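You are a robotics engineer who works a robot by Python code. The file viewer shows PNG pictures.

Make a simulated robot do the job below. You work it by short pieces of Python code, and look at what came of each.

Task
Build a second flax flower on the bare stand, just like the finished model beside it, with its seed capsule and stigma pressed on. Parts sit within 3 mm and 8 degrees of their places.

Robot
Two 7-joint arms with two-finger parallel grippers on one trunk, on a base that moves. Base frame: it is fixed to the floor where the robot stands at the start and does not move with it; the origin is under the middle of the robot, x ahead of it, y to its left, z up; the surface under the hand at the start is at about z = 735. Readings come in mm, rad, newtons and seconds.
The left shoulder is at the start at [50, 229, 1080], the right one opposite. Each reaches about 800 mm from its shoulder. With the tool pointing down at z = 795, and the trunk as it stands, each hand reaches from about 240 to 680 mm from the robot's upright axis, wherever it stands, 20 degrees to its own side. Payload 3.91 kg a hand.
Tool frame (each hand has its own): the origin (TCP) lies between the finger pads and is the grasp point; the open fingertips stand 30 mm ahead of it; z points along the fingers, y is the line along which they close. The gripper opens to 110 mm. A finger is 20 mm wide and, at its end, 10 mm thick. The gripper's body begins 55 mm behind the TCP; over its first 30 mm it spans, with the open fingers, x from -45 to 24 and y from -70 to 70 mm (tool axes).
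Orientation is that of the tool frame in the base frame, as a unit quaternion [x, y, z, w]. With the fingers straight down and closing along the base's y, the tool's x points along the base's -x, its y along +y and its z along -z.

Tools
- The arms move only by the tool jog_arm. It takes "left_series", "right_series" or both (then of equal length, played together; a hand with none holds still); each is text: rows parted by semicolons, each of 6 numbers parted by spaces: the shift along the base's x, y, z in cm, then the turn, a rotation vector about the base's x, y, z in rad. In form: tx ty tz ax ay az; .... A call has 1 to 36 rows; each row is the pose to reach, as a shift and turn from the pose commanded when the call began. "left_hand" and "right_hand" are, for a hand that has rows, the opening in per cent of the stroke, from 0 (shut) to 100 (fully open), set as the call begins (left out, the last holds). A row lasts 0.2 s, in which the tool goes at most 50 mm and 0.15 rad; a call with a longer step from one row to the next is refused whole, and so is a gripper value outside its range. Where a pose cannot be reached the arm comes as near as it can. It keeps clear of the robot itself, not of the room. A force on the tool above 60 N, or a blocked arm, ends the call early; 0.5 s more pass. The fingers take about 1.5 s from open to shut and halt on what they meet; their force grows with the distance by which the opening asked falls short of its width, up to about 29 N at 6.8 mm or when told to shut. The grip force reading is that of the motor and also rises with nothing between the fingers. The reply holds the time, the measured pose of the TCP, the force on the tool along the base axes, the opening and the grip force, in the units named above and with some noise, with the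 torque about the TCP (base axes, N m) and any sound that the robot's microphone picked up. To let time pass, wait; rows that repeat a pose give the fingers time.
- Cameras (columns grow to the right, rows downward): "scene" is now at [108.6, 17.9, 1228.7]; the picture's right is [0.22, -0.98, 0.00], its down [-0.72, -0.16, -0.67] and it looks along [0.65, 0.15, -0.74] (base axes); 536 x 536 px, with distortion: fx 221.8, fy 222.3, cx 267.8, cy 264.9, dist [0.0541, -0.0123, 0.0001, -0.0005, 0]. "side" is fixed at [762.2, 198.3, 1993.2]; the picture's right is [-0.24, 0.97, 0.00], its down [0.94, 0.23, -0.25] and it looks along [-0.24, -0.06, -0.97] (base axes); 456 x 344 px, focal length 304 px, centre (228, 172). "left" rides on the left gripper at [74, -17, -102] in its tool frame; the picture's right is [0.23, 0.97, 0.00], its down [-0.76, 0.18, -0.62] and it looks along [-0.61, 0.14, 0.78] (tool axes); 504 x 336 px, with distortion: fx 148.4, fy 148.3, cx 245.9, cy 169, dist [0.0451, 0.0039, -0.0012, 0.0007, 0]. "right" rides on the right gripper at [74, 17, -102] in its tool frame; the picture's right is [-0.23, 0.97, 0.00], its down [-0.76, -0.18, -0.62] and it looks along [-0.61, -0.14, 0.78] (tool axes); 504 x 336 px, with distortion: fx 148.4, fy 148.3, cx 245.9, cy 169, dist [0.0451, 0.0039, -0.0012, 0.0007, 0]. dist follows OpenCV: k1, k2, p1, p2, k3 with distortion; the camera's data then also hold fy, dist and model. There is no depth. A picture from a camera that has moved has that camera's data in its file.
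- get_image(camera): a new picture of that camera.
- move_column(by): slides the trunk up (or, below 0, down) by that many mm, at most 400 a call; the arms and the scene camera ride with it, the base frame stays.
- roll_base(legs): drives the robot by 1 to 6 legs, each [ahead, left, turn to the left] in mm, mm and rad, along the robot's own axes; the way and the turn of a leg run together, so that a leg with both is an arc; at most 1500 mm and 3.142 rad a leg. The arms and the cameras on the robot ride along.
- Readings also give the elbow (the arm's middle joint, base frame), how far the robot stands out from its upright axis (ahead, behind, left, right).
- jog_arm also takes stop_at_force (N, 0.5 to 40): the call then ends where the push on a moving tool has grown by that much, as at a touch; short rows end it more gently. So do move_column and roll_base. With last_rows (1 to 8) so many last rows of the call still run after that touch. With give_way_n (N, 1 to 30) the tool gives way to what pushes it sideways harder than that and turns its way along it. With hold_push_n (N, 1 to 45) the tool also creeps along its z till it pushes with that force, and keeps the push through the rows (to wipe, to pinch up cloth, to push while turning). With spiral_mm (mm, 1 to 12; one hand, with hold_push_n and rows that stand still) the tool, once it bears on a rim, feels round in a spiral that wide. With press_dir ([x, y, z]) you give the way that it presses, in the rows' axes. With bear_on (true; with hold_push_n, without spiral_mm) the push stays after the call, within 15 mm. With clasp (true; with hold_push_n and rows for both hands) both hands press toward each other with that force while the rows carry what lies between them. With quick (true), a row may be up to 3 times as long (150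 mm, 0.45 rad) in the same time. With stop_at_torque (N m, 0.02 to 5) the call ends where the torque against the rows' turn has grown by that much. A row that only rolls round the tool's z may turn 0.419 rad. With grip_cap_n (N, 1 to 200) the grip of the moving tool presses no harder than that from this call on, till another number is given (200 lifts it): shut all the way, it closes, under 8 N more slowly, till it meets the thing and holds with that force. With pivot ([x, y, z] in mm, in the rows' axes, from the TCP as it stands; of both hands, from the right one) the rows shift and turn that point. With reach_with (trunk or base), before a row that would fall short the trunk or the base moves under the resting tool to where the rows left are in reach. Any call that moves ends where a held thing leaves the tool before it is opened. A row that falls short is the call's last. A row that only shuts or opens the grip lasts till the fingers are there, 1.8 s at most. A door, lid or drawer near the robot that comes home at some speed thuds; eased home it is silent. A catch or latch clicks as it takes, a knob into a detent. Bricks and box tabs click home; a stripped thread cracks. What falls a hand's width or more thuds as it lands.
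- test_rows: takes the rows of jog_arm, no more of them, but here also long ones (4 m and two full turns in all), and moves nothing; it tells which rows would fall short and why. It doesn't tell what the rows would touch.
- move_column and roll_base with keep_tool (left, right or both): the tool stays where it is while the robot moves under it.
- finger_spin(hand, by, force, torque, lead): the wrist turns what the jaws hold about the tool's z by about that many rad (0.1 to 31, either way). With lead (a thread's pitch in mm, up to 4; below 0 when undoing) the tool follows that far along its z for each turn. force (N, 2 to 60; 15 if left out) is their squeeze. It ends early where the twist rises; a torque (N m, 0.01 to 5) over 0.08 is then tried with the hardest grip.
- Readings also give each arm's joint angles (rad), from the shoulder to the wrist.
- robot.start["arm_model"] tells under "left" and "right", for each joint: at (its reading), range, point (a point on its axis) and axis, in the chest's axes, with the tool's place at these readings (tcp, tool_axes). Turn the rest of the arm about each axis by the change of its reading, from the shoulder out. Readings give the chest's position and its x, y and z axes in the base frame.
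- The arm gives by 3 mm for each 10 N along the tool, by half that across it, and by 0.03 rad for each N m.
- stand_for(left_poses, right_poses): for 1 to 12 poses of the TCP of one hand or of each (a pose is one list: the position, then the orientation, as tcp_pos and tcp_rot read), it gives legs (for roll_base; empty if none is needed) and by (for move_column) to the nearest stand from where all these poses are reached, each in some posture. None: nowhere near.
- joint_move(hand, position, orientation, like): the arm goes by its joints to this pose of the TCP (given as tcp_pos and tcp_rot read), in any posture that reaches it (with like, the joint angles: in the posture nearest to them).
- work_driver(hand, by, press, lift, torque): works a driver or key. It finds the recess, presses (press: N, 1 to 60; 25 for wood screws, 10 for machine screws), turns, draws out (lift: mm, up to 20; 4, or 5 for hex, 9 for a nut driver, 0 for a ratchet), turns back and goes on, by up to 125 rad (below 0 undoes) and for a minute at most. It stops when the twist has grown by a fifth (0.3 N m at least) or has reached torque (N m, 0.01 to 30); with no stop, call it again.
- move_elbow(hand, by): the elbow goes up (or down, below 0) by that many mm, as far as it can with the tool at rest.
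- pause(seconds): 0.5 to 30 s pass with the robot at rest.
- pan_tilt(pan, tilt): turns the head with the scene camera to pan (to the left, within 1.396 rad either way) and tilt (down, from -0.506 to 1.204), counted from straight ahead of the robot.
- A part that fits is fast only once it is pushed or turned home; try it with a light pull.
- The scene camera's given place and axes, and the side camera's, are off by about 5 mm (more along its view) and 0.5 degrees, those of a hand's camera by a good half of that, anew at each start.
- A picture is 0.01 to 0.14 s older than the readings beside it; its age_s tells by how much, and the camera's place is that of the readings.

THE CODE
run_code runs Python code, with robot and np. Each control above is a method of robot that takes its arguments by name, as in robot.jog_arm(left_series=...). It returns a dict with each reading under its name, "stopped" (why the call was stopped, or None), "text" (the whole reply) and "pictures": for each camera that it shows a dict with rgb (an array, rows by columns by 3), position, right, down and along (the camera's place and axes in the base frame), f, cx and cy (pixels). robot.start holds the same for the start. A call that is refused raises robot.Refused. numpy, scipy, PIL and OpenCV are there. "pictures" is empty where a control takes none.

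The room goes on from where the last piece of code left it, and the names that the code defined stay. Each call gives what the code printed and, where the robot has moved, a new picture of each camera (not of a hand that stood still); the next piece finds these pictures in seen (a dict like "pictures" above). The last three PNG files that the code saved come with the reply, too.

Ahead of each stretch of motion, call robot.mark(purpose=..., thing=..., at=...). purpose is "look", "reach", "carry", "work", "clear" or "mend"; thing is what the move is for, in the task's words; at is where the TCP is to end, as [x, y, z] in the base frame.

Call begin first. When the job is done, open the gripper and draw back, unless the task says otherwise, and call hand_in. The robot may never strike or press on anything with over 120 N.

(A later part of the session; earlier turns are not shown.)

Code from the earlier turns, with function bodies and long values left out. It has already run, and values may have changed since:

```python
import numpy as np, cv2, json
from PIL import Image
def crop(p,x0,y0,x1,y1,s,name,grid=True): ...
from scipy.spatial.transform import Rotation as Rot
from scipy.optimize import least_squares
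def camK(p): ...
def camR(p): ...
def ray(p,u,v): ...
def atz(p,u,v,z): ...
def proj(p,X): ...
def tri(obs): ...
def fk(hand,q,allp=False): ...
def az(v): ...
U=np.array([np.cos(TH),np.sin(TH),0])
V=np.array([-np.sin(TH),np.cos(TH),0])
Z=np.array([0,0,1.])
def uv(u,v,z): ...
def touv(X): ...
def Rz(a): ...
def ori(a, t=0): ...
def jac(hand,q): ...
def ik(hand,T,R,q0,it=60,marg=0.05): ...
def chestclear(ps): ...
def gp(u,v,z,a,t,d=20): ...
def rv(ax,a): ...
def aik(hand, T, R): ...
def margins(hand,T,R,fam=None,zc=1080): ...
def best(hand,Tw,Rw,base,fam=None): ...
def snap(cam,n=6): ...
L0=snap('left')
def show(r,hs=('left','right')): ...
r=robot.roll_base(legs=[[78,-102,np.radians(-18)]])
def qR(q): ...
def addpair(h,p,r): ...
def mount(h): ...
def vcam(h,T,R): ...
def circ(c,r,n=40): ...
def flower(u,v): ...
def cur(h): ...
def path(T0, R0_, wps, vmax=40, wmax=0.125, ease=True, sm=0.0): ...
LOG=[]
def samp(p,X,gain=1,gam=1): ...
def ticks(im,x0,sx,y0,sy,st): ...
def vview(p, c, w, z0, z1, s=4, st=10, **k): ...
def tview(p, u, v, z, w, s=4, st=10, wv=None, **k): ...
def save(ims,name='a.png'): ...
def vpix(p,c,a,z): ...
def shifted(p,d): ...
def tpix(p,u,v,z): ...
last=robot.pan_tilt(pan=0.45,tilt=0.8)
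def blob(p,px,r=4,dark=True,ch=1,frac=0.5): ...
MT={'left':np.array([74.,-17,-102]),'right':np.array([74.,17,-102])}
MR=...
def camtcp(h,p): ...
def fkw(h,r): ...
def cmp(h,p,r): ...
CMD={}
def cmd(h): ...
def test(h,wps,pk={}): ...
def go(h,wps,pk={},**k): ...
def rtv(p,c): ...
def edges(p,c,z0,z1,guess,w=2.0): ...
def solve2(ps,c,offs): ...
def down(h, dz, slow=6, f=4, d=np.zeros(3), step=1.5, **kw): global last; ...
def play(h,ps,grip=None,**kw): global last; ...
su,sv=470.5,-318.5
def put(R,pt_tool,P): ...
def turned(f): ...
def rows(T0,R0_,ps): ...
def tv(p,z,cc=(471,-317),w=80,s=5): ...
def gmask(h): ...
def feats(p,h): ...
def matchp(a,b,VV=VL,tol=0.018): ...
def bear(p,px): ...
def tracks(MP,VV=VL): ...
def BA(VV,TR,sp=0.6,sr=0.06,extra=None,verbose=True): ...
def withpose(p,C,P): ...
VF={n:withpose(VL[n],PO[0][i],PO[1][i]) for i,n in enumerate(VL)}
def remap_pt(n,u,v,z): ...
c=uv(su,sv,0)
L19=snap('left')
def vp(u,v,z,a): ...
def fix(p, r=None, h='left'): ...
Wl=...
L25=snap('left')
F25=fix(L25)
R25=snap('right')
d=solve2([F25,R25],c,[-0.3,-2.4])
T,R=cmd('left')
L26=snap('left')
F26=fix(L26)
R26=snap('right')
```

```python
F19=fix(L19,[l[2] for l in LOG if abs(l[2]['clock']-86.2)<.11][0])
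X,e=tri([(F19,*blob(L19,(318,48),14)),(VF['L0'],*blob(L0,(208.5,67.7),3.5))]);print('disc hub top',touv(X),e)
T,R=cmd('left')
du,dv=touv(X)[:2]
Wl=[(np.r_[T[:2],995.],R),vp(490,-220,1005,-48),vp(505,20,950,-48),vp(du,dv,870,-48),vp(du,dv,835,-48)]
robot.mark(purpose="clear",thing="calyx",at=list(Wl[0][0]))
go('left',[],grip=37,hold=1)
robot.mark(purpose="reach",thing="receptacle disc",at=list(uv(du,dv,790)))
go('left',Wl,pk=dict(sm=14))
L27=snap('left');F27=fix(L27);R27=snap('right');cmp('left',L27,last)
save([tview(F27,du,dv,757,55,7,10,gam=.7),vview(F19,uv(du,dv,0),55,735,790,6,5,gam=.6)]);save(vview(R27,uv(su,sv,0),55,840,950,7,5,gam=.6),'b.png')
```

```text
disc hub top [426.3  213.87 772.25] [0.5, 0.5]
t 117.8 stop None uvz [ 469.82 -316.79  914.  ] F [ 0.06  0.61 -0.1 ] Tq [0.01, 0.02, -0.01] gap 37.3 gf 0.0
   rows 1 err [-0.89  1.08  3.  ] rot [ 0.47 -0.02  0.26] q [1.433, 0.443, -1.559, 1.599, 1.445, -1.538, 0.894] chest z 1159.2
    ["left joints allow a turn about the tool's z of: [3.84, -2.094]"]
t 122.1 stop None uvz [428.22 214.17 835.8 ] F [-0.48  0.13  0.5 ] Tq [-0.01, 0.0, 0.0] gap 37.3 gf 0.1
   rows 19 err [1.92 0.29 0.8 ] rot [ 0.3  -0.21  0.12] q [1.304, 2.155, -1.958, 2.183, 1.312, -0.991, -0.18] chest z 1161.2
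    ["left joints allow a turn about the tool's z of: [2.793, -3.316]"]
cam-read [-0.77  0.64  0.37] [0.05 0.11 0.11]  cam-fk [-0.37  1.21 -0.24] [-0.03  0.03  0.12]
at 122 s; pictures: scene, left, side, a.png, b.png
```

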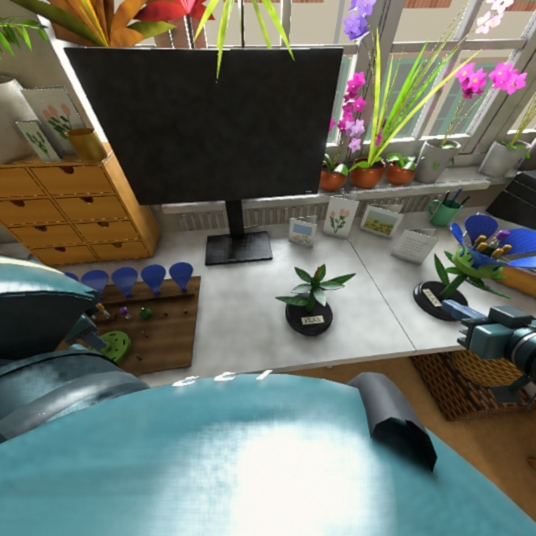

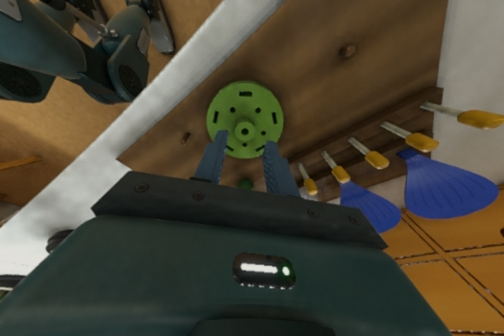

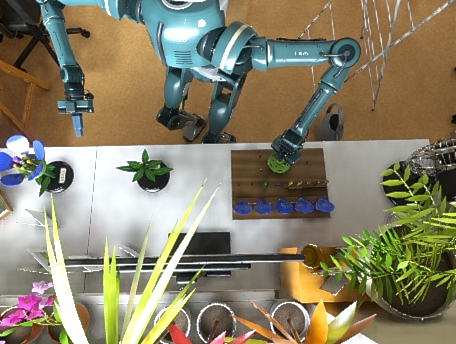

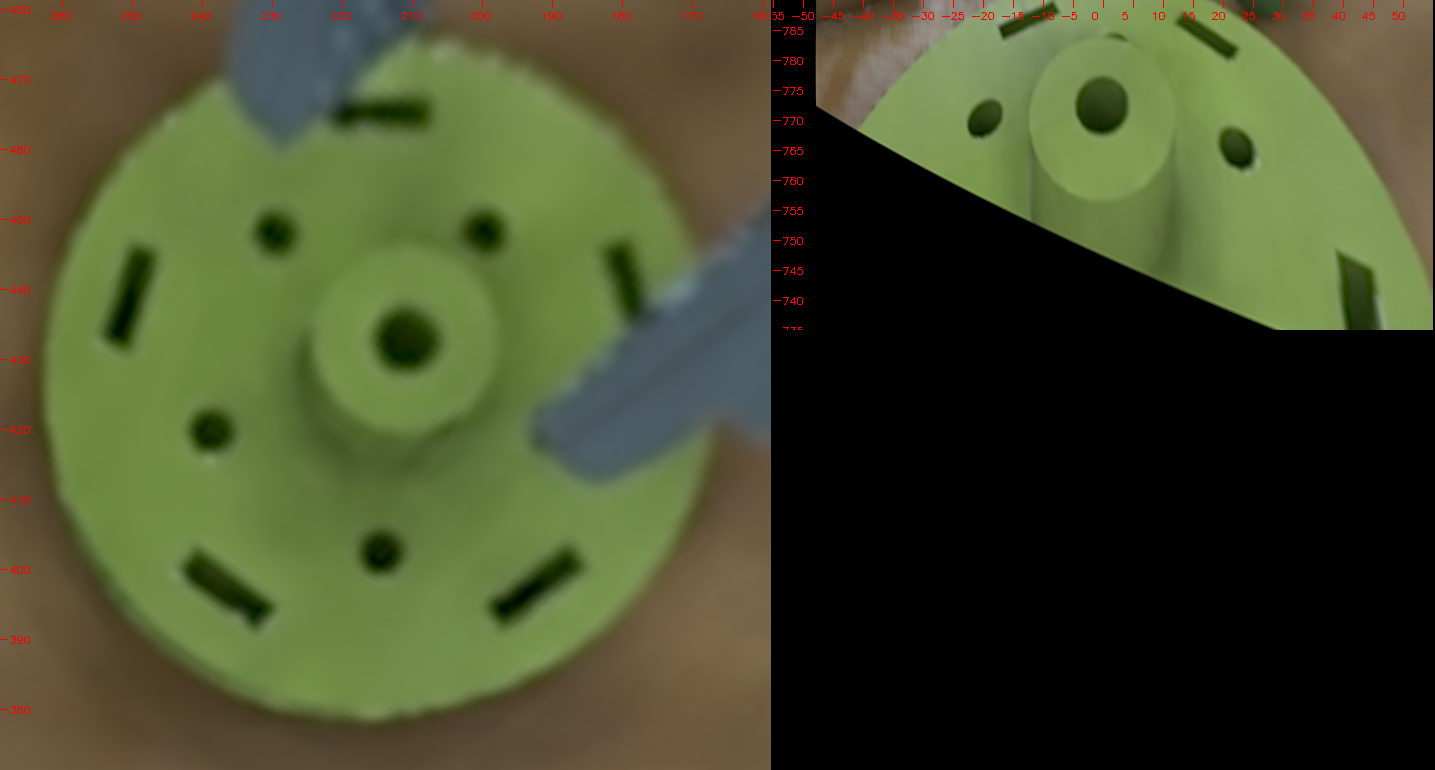

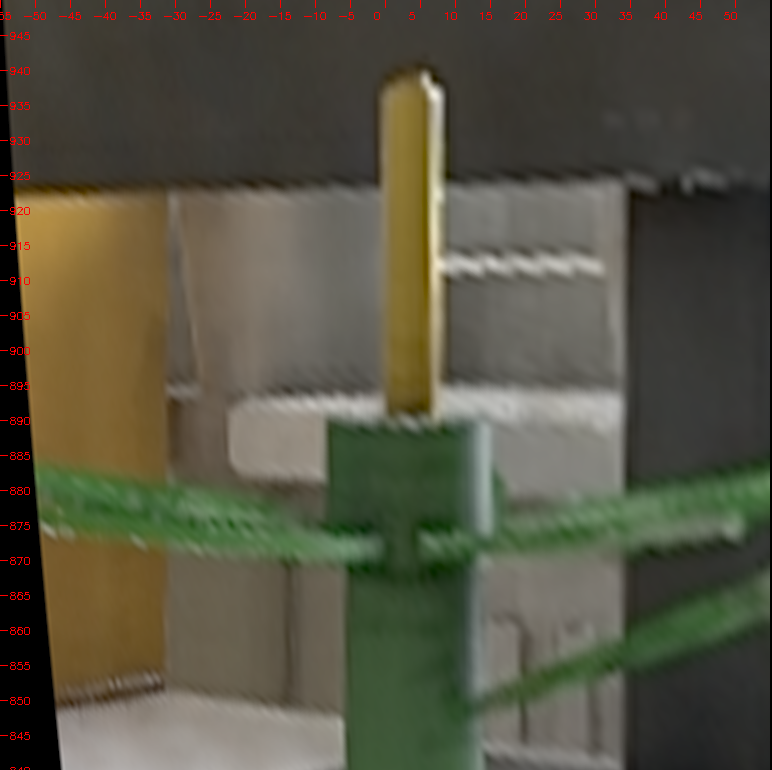

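```python
def pat(c,ang,rh=25.3,rs=37.5):
    H=[np.array([c[0]+rh*np.cos(np.radians(ang+180+72*k)),c[1]+rh*np.sin(np.radians(ang+180+72*k))]) for k in range(5)]
    S=[np.array([c[0]+rs*np.cos(np.radians(ang+72*k)),c[1]+rs*np.sin(np.radians(ang+72*k))]) for k in range(5)]
    return H,S
def tblob(p,u,v,z,ru,rv_=None,ang=0,ch=1):
    # centre of a dark spot in the plane z (ellipse window, half axes ru along ang, rv_ across)
    rv_=rv_ or ru;ca,sa=np.cos(np.radians(ang)),np.sin(np.radians(ang))
    gx,gy=np.meshgrid(np.linspace(-1,1,61),np.linspace(-1,1,61));rr=np.hypot(gx,gy) if rv_==ru else np.maximum(np.abs(gx),np.abs(gy))
    du_=gx*ru*ca-gy*rv_*sa;dv_=gx*ru*sa+gy*rv_*ca
    for _ in range(4):
        X=(u+du_)[...,None]*U+(v+dv_)[...,None]*V+z*Z
        px=proj(p,X.reshape(-1,3)).astype(np.float32).reshape(61,61,2);im=cv2.remap(p['f32'][...,ch],px[...,0],px[...,1],cv2.INTER_CUBIC)
        lo=np.percentile(im[rr<.7],8);hi=np.median(im[(rr>.85)&(rr<=1)]);w=np.clip((hi-.25*(hi-lo)-im)/(.5*(hi-lo)+1e-6),0,1)*(rr<=1)
        u+=(w*du_).sum()/w.sum();v+=(w*dv_).sum()/w.sum()
    return np.array([u,v])
H,S_=pat((427.7,214.5),0)
for nm,p,hs,ss,zz in [('27',F27,[0,2,3,4],[1,2,3],757.5),('0',VF['L0'],range(5),range(5),757.5)]:
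    Hm={k:tblob(p,*H[k],zz,5.5) for k in hs};Sm={k:tblob(p,*S_[k],zz,5,10,72*k) for k in ss}
    def f(x):
        h,s=pat(x[:2],x[2],x[3],x[4]);return np.concatenate([h[k]-Hm[k] for k in Hm]+[s[k]-Sm[k] for k in Sm])
    s=least_squares(f,[427.7,214.5,0,25,37]);print(nm,s.x,np.abs(s.fun).max())
    if nm=='27': dang=s.x[2]
go('left',[vp(du,dv,791.5,-48)],pk=dict(vmax=20),stop_at_force=4)
assert not last['stopped']
go('left',[],grip=0,hold=1,grip_cap_n=22)
L28=snap('left');F28=fix(L28);cmp('left',L28,last)
save([tview(F28,du,dv,757.5,55,7,10,gam=.7)])
```

```text
27 [427.42 214.78   0.34  25.09  37.34] 0.18652179950589698
0 [426.42 213.13   0.35  24.71  37.11] 0.5647871864592844
t 124.2 stop None uvz [426.13 214.1  793.6 ] F [-0.45 -0.5  -0.5 ] Tq [0.0, -0.01, -0.01] gap 37.3 gf 0.0
   rows 4 err [-0.16  0.23  2.1 ] rot [ 0.33 -0.1   0.12] q [1.297, 2.051, -2.098, 2.105, 1.23, -0.855, -0.105] chest z 1161.1
    ["left joints allow a turn about the tool's z of: [2.967, -3.491]"]
t 125.0 stop None uvz [426.13 214.1  793.6 ] F [ 0.41 -0.01 -0.3 ] Tq [-0.03, -0.01, 0.02] gap 23.0 gf 16.6
   rows 1 err [-0.16  0.23  2.1 ] rot [0.36 0.01 0.23] q [1.297, 2.051, -2.098, 2.105, 1.232, -0.855, -0.106] chest z 1161.1
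    ["left joints allow a turn about the tool's z of: [2.967, -3.491]"]
cam-read [-0.05 -0.9   0.99] [-0.03 -0.05  0.01]  cam-fk [-0.46 -1.01  1.02] [-0.04 -0.06 -0.04]
at 125 s; pictures: scene, left, side, a.png
```

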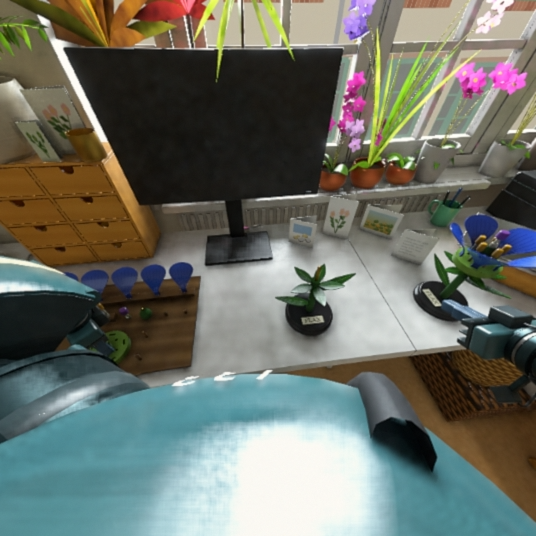

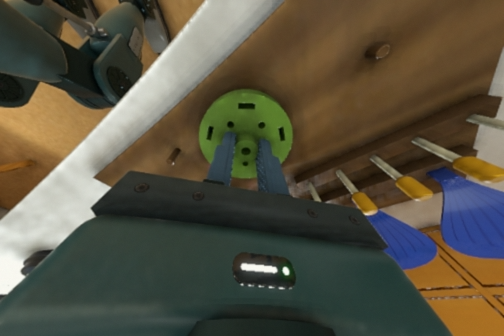

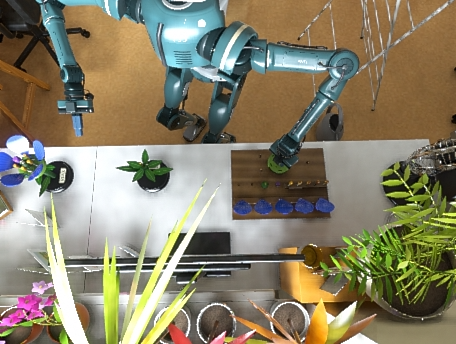

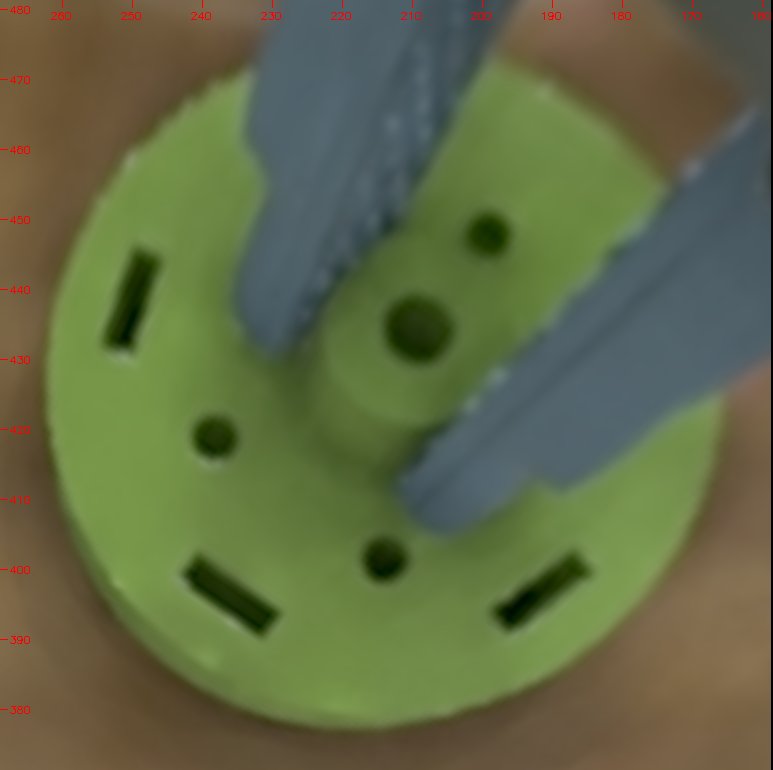

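```python
robot.mark(purpose="carry",thing="receptacle disc",at=list(uv(471,-318,943)))
T,R=cmd('left')
Wl=[(T+50*Z,R),vp(480,90,940,-48),vp(505,-30,995,-48.3),vp(490,-240,1015,-48.4),vp(470,-318,1013,-48.4),vp(470,-318,997,-48.4)]
go('left',Wl,pk=dict(sm=14))
L29=snap('left');F29=fix(L29);R29=snap('right');cmp('left',L29,last)
save([vview(F29,uv(su,sv,0),30,750,1000,4,10,gam=.6),vview(R29,uv(su,sv,0),56,915,995,10,5,gam=.6)]);crop(L29,180,50,320,190,7,'b.png')
```

```text
t 128.9 stop None uvz [ 470.53 -319.16  999.4 ] F [-0.28 -0.65 -1.2 ] Tq [0.02, -0.03, -0.03] gap 23.0 gf 19.9
   rows 18 err [ 0.53 -1.16  2.4 ] rot [0.72 0.02 0.05] q [1.527, 0.438, -1.438, 1.611, 1.536, -1.696, 0.906] chest z 1164.3
    ["left joints allow a turn about the tool's z of: [3.84, -2.094]"]
cam-read [-1.56  1.77 -1.43] [-0.21 -0.03  0.16]  cam-fk [-1.17  1.77 -0.2 ] [-0.01 -0.1  -0.05]
at 129 s; pictures: scene, left, side, a.png, b.png
```

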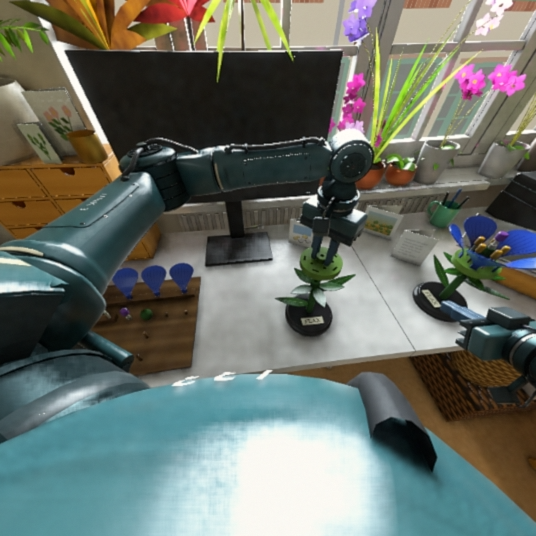

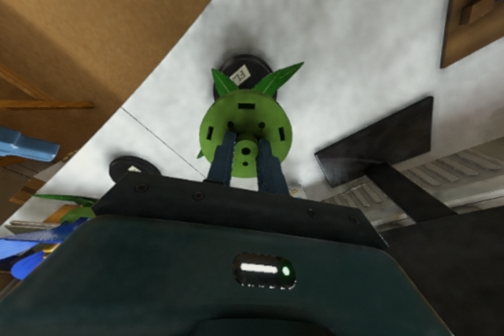

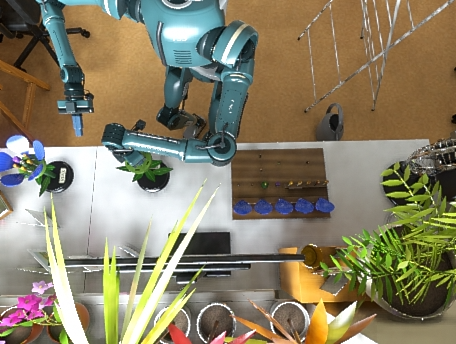

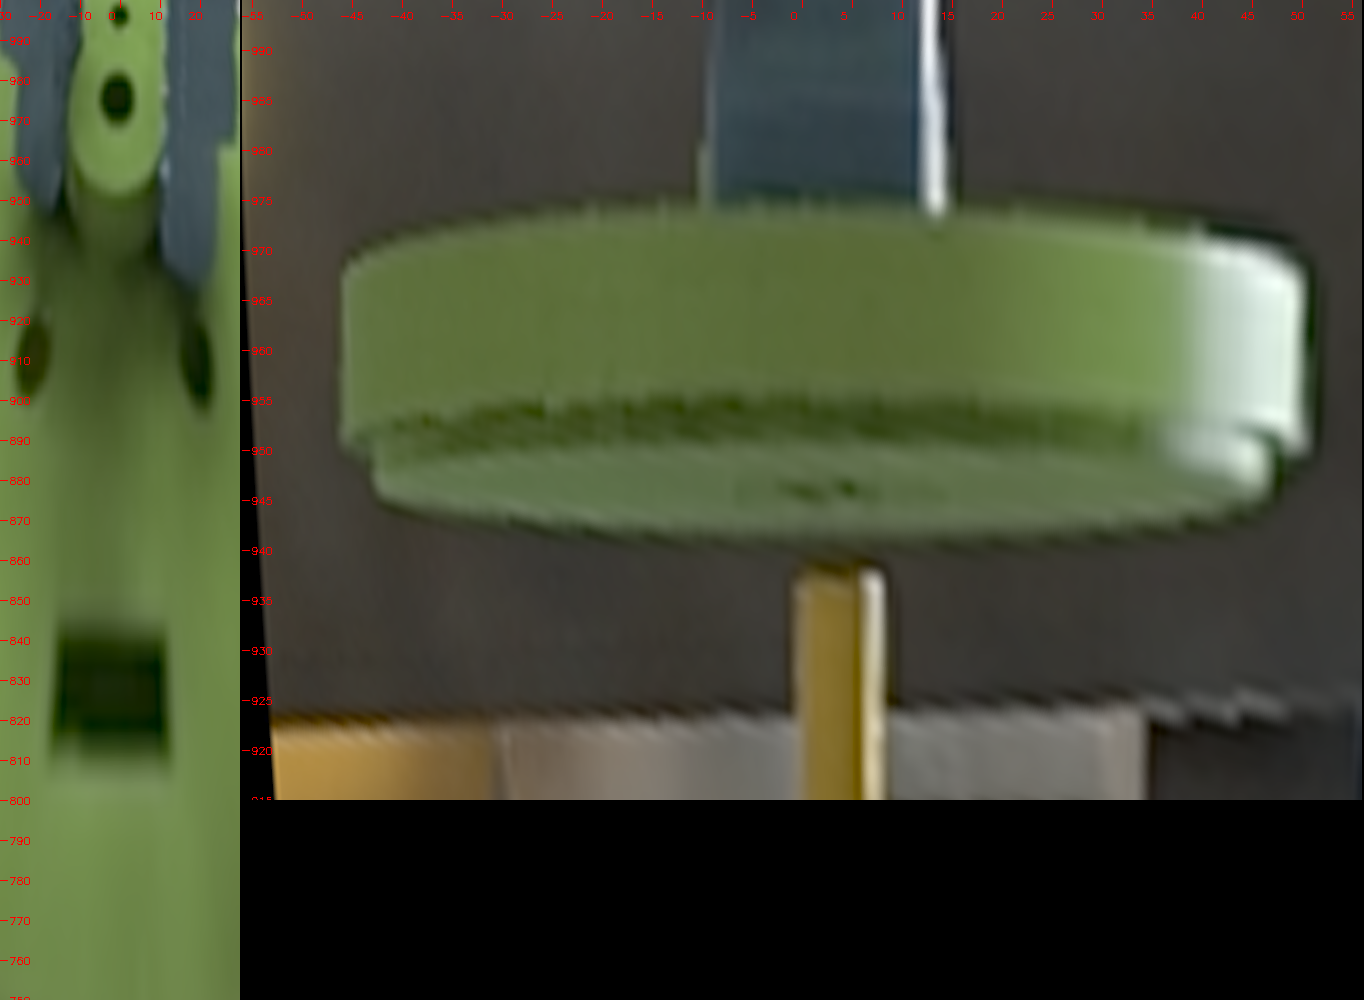

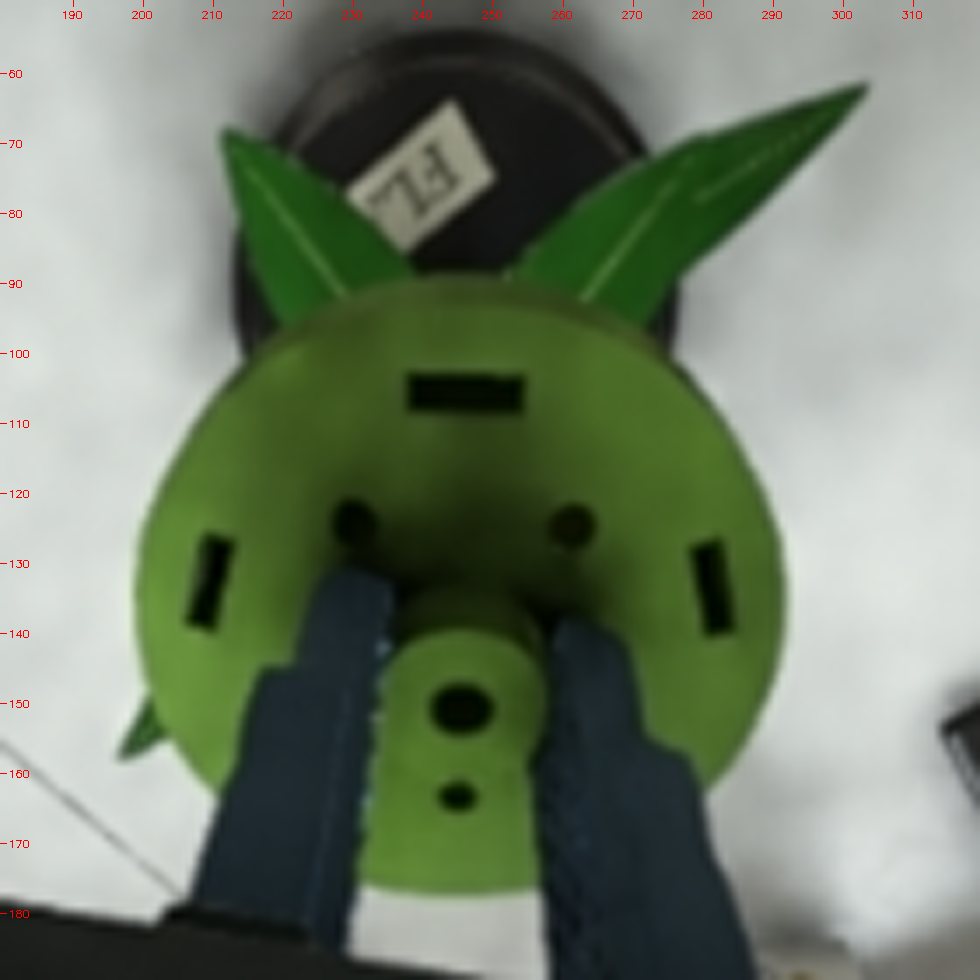

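```python
T,R=cmd('left');CMD['left']=(T+1.4*Z,Rot.from_rotvec(np.radians([.42,-.06,.17])).as_matrix()@R)
d=solve2([F29,R29],c,[-0.5,1.5]);print(touv(d))
T,_=cmd('left')
go('left',[(T+d-2*Z,R),(T+d-18*Z,R)],pk=dict(vmax=5),stop_at_force=4)
if not last['stopped']:
    down('left',39,slow=8,f=5)
L30=snap('left');F30=fix(L30);R30=snap('right');cmp('left',L30,last)
save([vview(R30,uv(su,sv,0),55,850,950,7,5,gam=.6),tview(F30,su,sv,913,80,4.5,10,gam=.7)])
```

```text
[ 1.66 -0.56  0.  ]
t 130.5 stop None uvz [ 470.95 -319.89  979.2 ] F [ 0.21  0.77 -3.5 ] Tq [-0.03, 0.0, -0.02] gap 23.0 gf 19.8
   rows 6 err [-0.71 -1.33 -1.2 ] rot [ 0.22 -0.07  0.16] q [1.492, 0.445, -1.45, 1.614, 1.503, -1.662, 0.897] chest z 1164.3
    ["left joints allow a turn about the tool's z of: [3.84, -2.094]"]
t 133.2 stop None uvz [ 472.48 -318.44  943.2 ] F [-0.11  0.75  0.4 ] Tq [0.0, 0.02, -0.02] gap 23.0 gf 20.2
   rows 8 err [0.82 0.12 1.8 ] rot [ 0.22 -0.07  0.16] q [1.429, 0.447, -1.482, 1.607, 1.443, -1.604, 0.89]
cam-read [-0.87 -0.19  0.23] [-0.1   0.08  0.05]  cam-fk [-1.05  0.27  0.94] [ 0.02  0.06 -0.05]
at 133 s; pictures: scene, left, side, a.png
```

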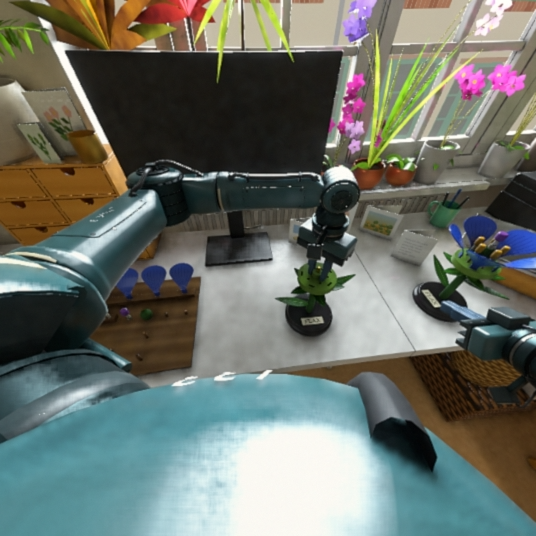

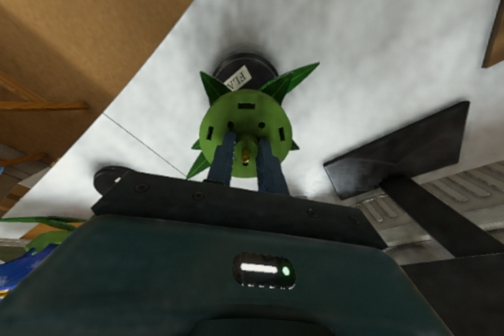

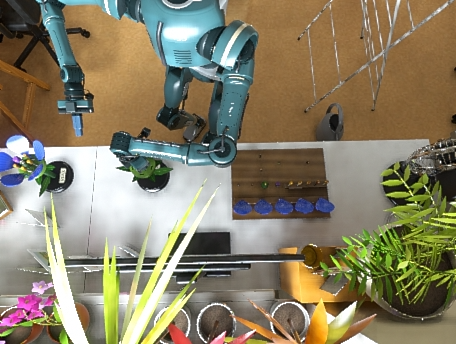

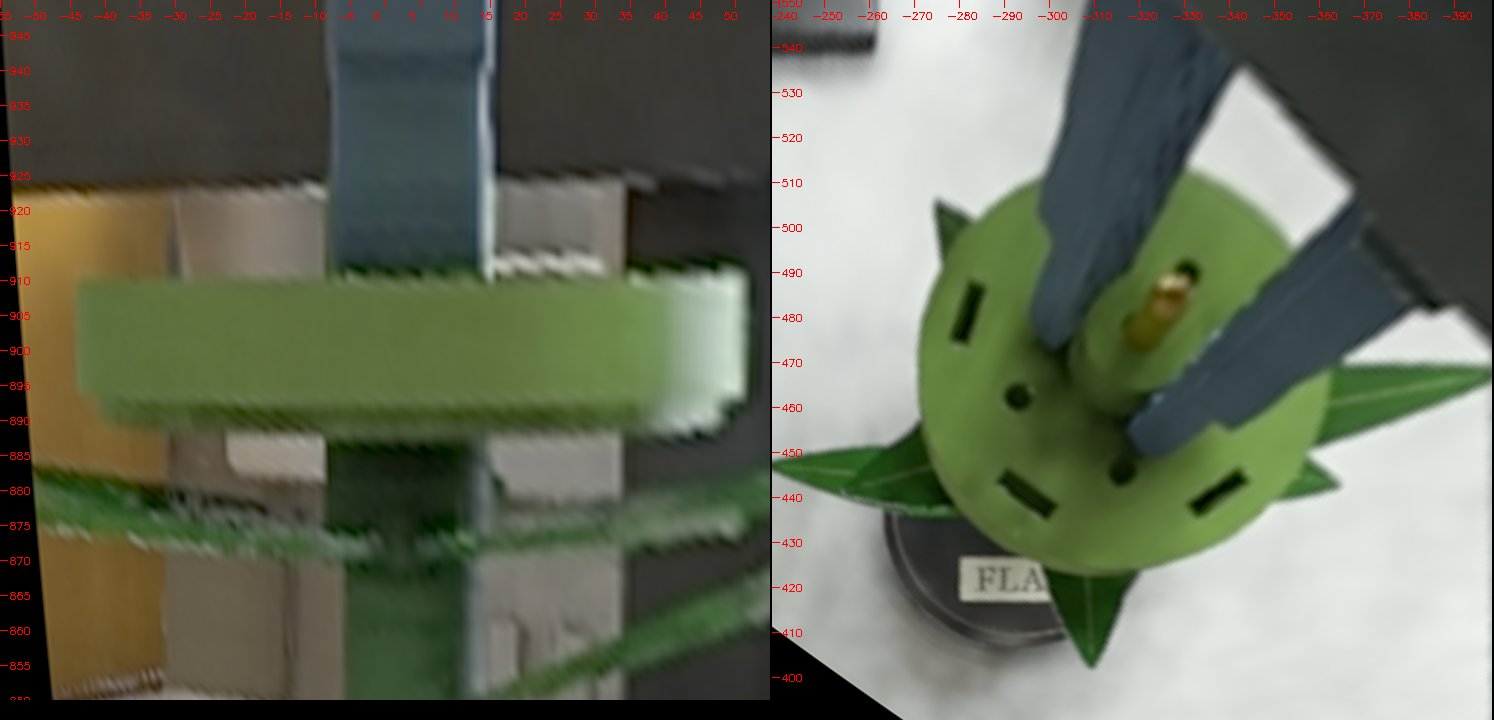

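```python
T,R=cmd('left')
Wl=[(np.r_[T[:2],995.],R),vp(495,-220,1000,-48),vp(517.5,60,920,-48),vp(517.5,146.5,865,-48),vp(517.5,146.5,835,-48)]
robot.mark(purpose="clear",thing="receptacle disc",at=list(Wl[0][0]))
go('left',[],grip=42,hold=1)
L31=snap('left');F31=fix(L31)
robot.mark(purpose="reach",thing="seed capsule",at=list(uv(517.5,146.5,783)))
go('left',Wl,pk=dict(sm=14))
L32=snap('left');F32=fix(L32);R32=snap('right');cmp('left',L32,last)
save([tview(F32,517.5,170,776,40,8,10,wv=55,gam=.7),vview(R32,uv(su,sv,0),55,850,950,6,5,gam=.6)])
```

```text
t 133.8 stop None uvz [ 471.29 -318.64  943.4 ] F [-0.48  0.13  1.1 ] Tq [0.0, 0.02, 0.0] gap 42.0 gf 0.1
   rows 1 err [-0.37 -0.08  2.  ] rot [ 0.22 -0.07  0.16] q [1.428, 0.447, -1.482, 1.611, 1.442, -1.602, 0.892] chest z 1164.3
    ["left joints allow a turn about the tool's z of: [3.84, -2.094]"]
t 137.4 stop None uvz [517.43 147.2  834.4 ] F [ 0.39 -0.1  -0.5 ] Tq [0.01, 0.01, 0.01] gap 42.0 gf 0.0
   rows 16 err [-0.07  0.7  -0.6 ] rot [ 0.22 -0.07 -0.24] q [1.082, 1.787, -1.651, 1.995, 1.421, -1.019, -0.017] chest z 1162.2
    ["left joints allow a turn about the tool's z of: [2.967, -2.967]"]
cam-read [ 0.54 -1.01 -1.09] [-0.18  0.12 -0.02]  cam-fk [-0.22 -0.35 -0.33] [ 0.02  0.2  -0.06]
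at 137 s; pictures: scene, left, side, a.png
```

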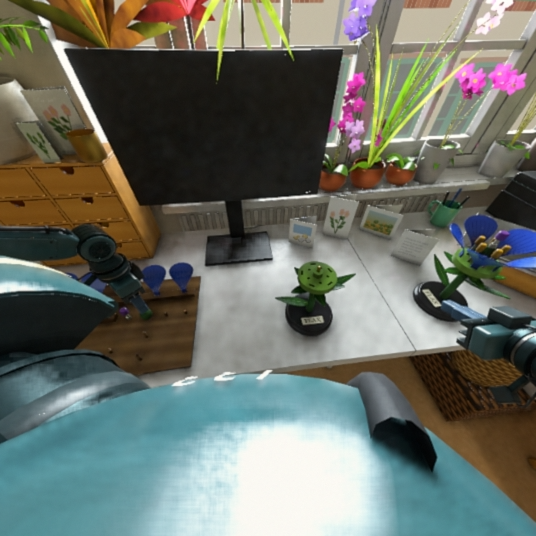

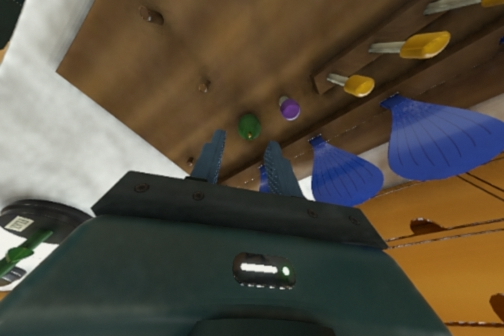

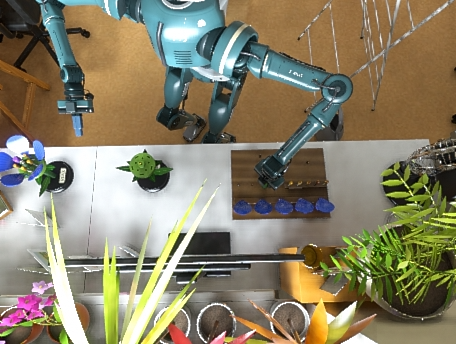

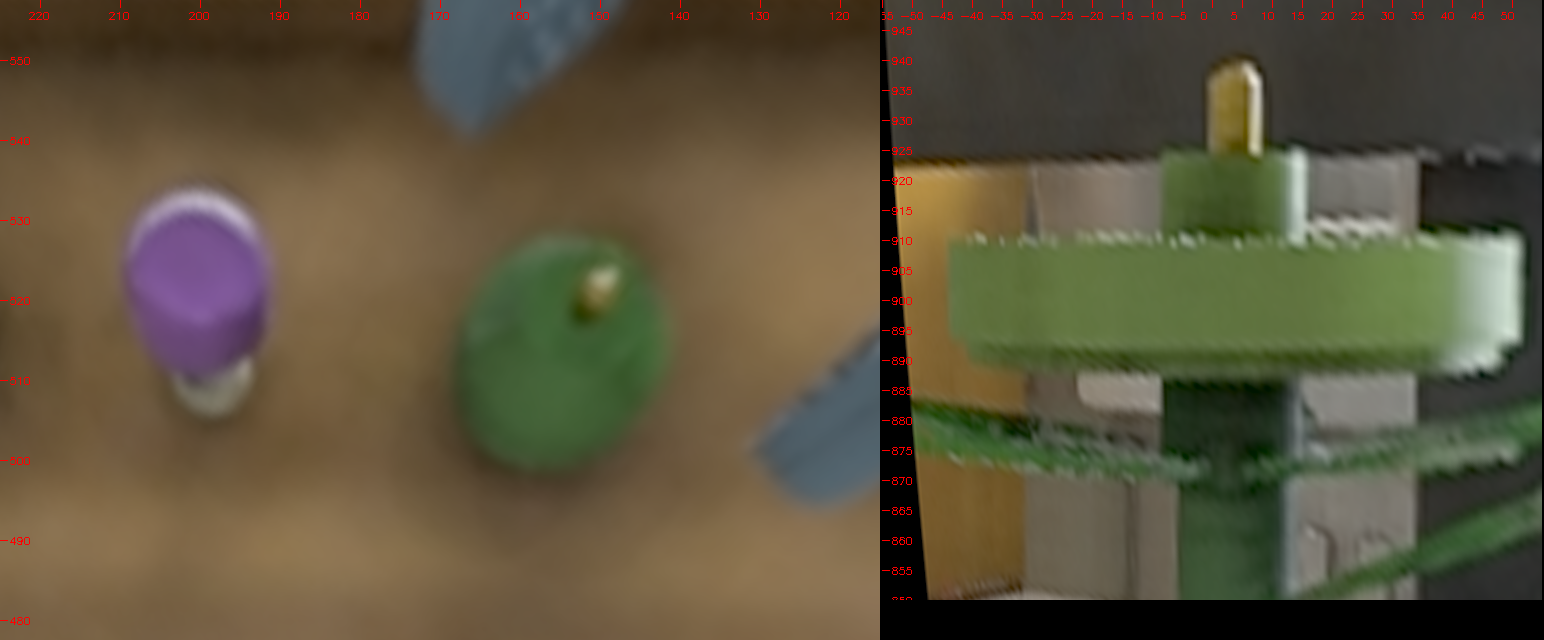

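```python
ALL={n:globals()[n] for n in ['L0','L1','L2','L3a','L4','L5','L6','L7','L8','L9','L10','L11','L12','L13','L14','L15','L16','L17','L18','L19','L20','L21','L22','L23','L24','L25','L26','L27','L28','L29','L30','L31','L32']}
RDS=[robot.start,r]+[l[2] for l in LOG if l[0]=='left']
def reading_for(p):
    Tc,Rc=camtcp('left',p);d=[np.linalg.norm(np.array(x['left_tcp_pos'])-Tc)+100*Rot.from_matrix(qR(x['left_tcp_rot'])@Rc.T).magnitude() for x in RDS]
    return [x for x,dd in zip(RDS,d) if dd<min(d)+2.0 and dd<6]
def avgpose(p,rs):
    Tc,Rc=camtcp('left',p);x=rs[-1] if len(rs)==1 else None
    Tr=np.mean([x['left_tcp_pos'] for x in rs],0);Tf=np.mean([fkw('left',x)[0] for x in rs],0)
    Rr=Rot.from_matrix([Rc,Rc,qR(rs[-1]['left_tcp_rot']),fkw('left',rs[-1])[1]]).mean().as_matrix()
    return Tc,Tr,Tf,Rr
A_=[]
for n,p in ALL.items():
    rs=reading_for(p);Tc,Tr,Tf,Rr=avgpose(p,rs);A_.append((Rr.T@(Tc-Tr),Rr.T@(Tf-Tr),Tc-Tr,Tf-Tr,Tc-Tf))
A_=np.array(A_);print('mean',A_.mean(0),'sd',A_.std(0),sep='\n')
```

```text
mean
[[ 0.05 -0.47 -0.22]
 [-0.21  0.02  0.03]
 [-0.49  0.12  0.08]
 [ 0.19  0.    0.  ]
 [-0.67  0.11  0.08]]
sd
[[1.27 0.89 1.05]
 [0.85 0.81 0.95]
 [1.17 0.97 1.1 ]
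 [0.98 0.72 0.91]
 [0.95 0.94 0.84]]
at 137 s; pictures: none, as the robot has not moved
```

```python
MT['left']=np.array([74.,-16.7,-102.2])
def pose_of(p,rs):
    Tc,Tr,Tf,Rr=avgpose(p,rs);return .2*Tc+.22*Tr+.58*Tf,Rr
def mk(p,rs,mc):
    T,R=pose_of(p,rs);C=R@MR['left'];q=withpose(p,C@Rot.from_rotvec(np.radians(mc[3:6])).as_matrix(),T+R@MT['left']+C@mc[:3]);q['T']=T;q['R']=R;return q
VA={n:mk(p,reading_for(p)[-1:] if n not in('L3a',) else reading_for(p)[:1],np.zeros(6)) for n,p in ALL.items()}
def patch(p,u,v,z,hu,hv,s=3):
    vv,uu=np.meshgrid(np.arange(v+hv,v-hv,-1/s),np.arange(u+hu,u-hu,-1/s));X=uu[...,None]*U+vv[...,None]*V+z*Z
    px=proj(p,X.reshape(-1,3)).astype(np.float32).reshape(*uu.shape,2);return cv2.remap(p['f32'].mean(2),px[...,0],px[...,1],cv2.INTER_CUBIC)
ims=[]
lab=['L1','L5','L7','L10','L12','L13','L14','L17','L18','L21','L22','L25','L26','L29','L30','L32']
for n in lab:
    im=tview(VA[n],436,-312,762,22,4,10,wv=42,gam=.7);cv2.putText(im,n,(280,170),0,.6,(255,255,0),2);ims.append(im)
Image.fromarray(np.vstack([np.hstack(ims[i:i+4]) for i in range(0,16,4)])).save('a.png')
```

```text
at 137 s; pictures: a.png
```

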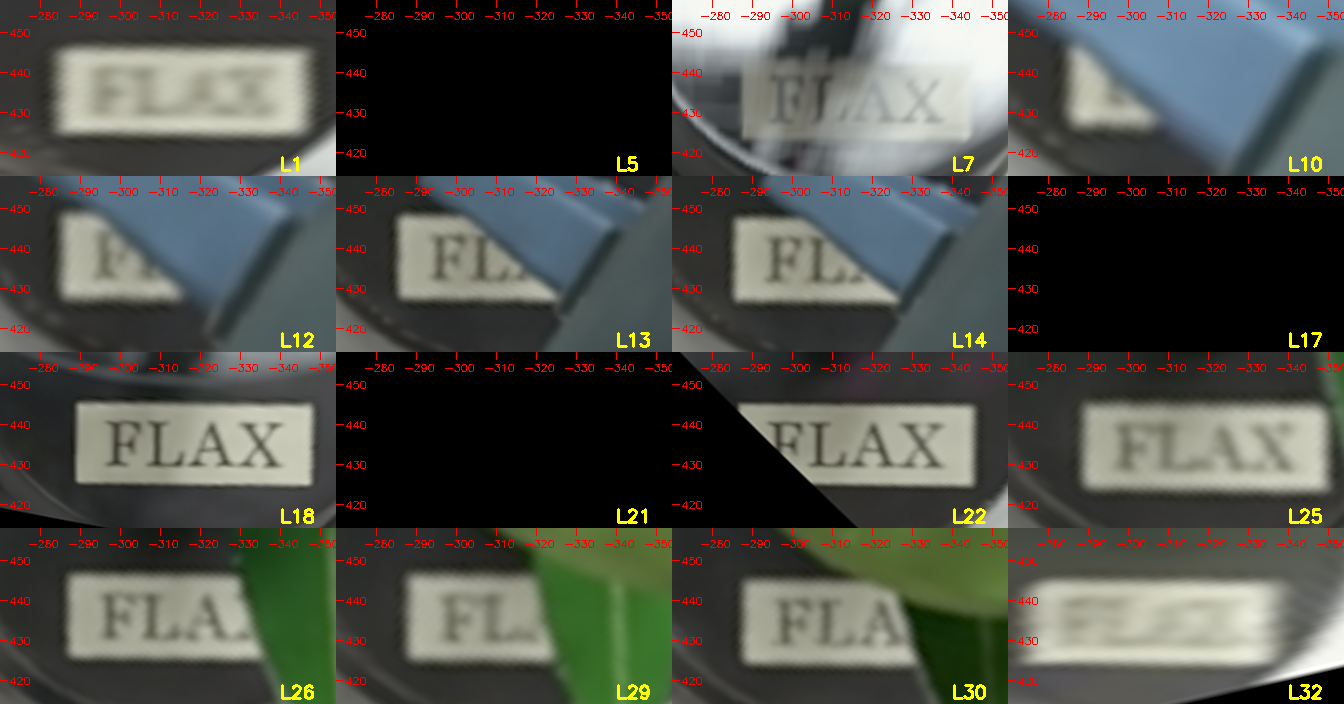

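```python
from scipy.ndimage import gaussian_filter,map_coordinates
TP=patch(VA['L18'],435,-318,762,25,50,4)   # template, 4 px/mm
def lab_fit(n,ref,g,side,hv=(12,9)):
    p=VA[n];uu,vv=np.meshgrid(np.arange(-14,14,.5),np.arange(-hv[1],hv[0],.5) if side>0 else np.arange(-hv[0],hv[1],.5))
    m=np.ones_like(uu,bool)
    if n in('L12','L13','L14'): m=(uu-1.0*vv)<(6 if n=='L12' else 14)
    X=(g[0]+uu[m])[:,None]*U+(g[1]+vv[m])[:,None]*V+762*Z;px=proj(p,X);im=map_coordinates(p['f32'].mean(2),[px[:,1],px[:,0]],order=3)
    def f(x):
        t=gaussian_filter(TP,[abs(x[2])*4+.1,abs(x[3])*4+.1]);y=map_coordinates(t,[(460-(ref[0]+uu[m]-x[0]))*4,(-268-(ref[1]+vv[m]-x[1]))*4],order=1)
        A=np.c_[y,y*y/255,np.ones_like(y)];return A@np.linalg.lstsq(A,im,rcond=None)[0]-im
    s=least_squares(f,[0.1,0.1,.7,.7],diff_step=None,loss='soft_l1',f_scale=5);return np.array(g)+s.x[:2],s.x,np.std(s.fun)
man=[]
o={}
for n,g in {'L1':(435.5,-293),'L12':(438,-293),'L13':(437.7,-293),'L14':(437.7,-293),'L18':(435,-297),'L25':(434.5,-296.5),'L26':(436,-295),'L29':(435.6,-296),'L30':(435,-296)}.items():
    w,x,sd=lab_fit(n,(435,-297),g,1);o[n]=tpix(VA[n],*w,762);print(n,w,x[2:],round(sd,1))
man.append(o);o={}
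for n,g in {'L1':(435,-338),'L18':(435,-340),'L22':(435,-337.5),'L25':(434.5,-342),'L32':(435,-330)}.items():
    w,x,sd=lab_fit(n,(435,-340),g,-1,hv=(11,9));o[n]=tpix(VA[n],*w,762);print(n,w,x[2:],round(sd,1))
man.append(o)
ims=[]
for n in ['L0','L15','L19','L23','L27','L28']:
    im=tview(VA[n],427,214.5,762,50,4,10,gam=.7);cv2.putText(im,n,(300,390),0,.6,(255,255,0),2);ims.append(im)
Image.fromarray(np.vstack([np.hstack(ims[i:i+3]) for i in (0,3)])).save('a.png')
ims=[]
for n in ['L0','L1','L2','L3a','L4','L9','L15','L16','L19','L20','L27','L32']:
    im=vview(VA[n],uv(518,150,0),16,750,795,8,5,gam=.7);cv2.putText(im,n,(180,350),0,.6,(255,255,0),2);ims.append(im)
Image.fromarray(np.vstack([np.hstack(ims[i:i+6]) for i in (0,6)])).save('b.png')
```

```text
L1 [ 435.02 -293.26] [0.96 1.71] 7.0
L12 [ 437.53 -293.63] [0.99 1.08] 6.2
L13 [ 437.35 -293.74] [0.64 0.62] 6.1
L14 [ 436.79 -293.68] [0.6  0.59] 6.6
L18 [ 435. -297.] [0.01 0.11] 0.6
L25 [ 434.03 -297.01] [0.96 1.04] 5.3
L26 [ 435.68 -295.27] [0.72 0.77] 4.5
L29 [ 435.34 -296.23] [1.02 1.08] 5.9
L30 [ 434.11 -295.96] [0.83 0.84] 6.0
L1 [ 435.23 -338.27] [1.09 1.58] 10.2
L18 [ 435. -340.] [-0.1   0.12] 0.8
L22 [ 434.86 -337.41] [0.28 0.49] 4.4
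L25 [ 434.08 -341.46] [0.98 1.07] 9.7
L32 [ 434.33 -328.09] [0.79 2.81] 18.9
at 137 s; pictures: a.png, b.png
```

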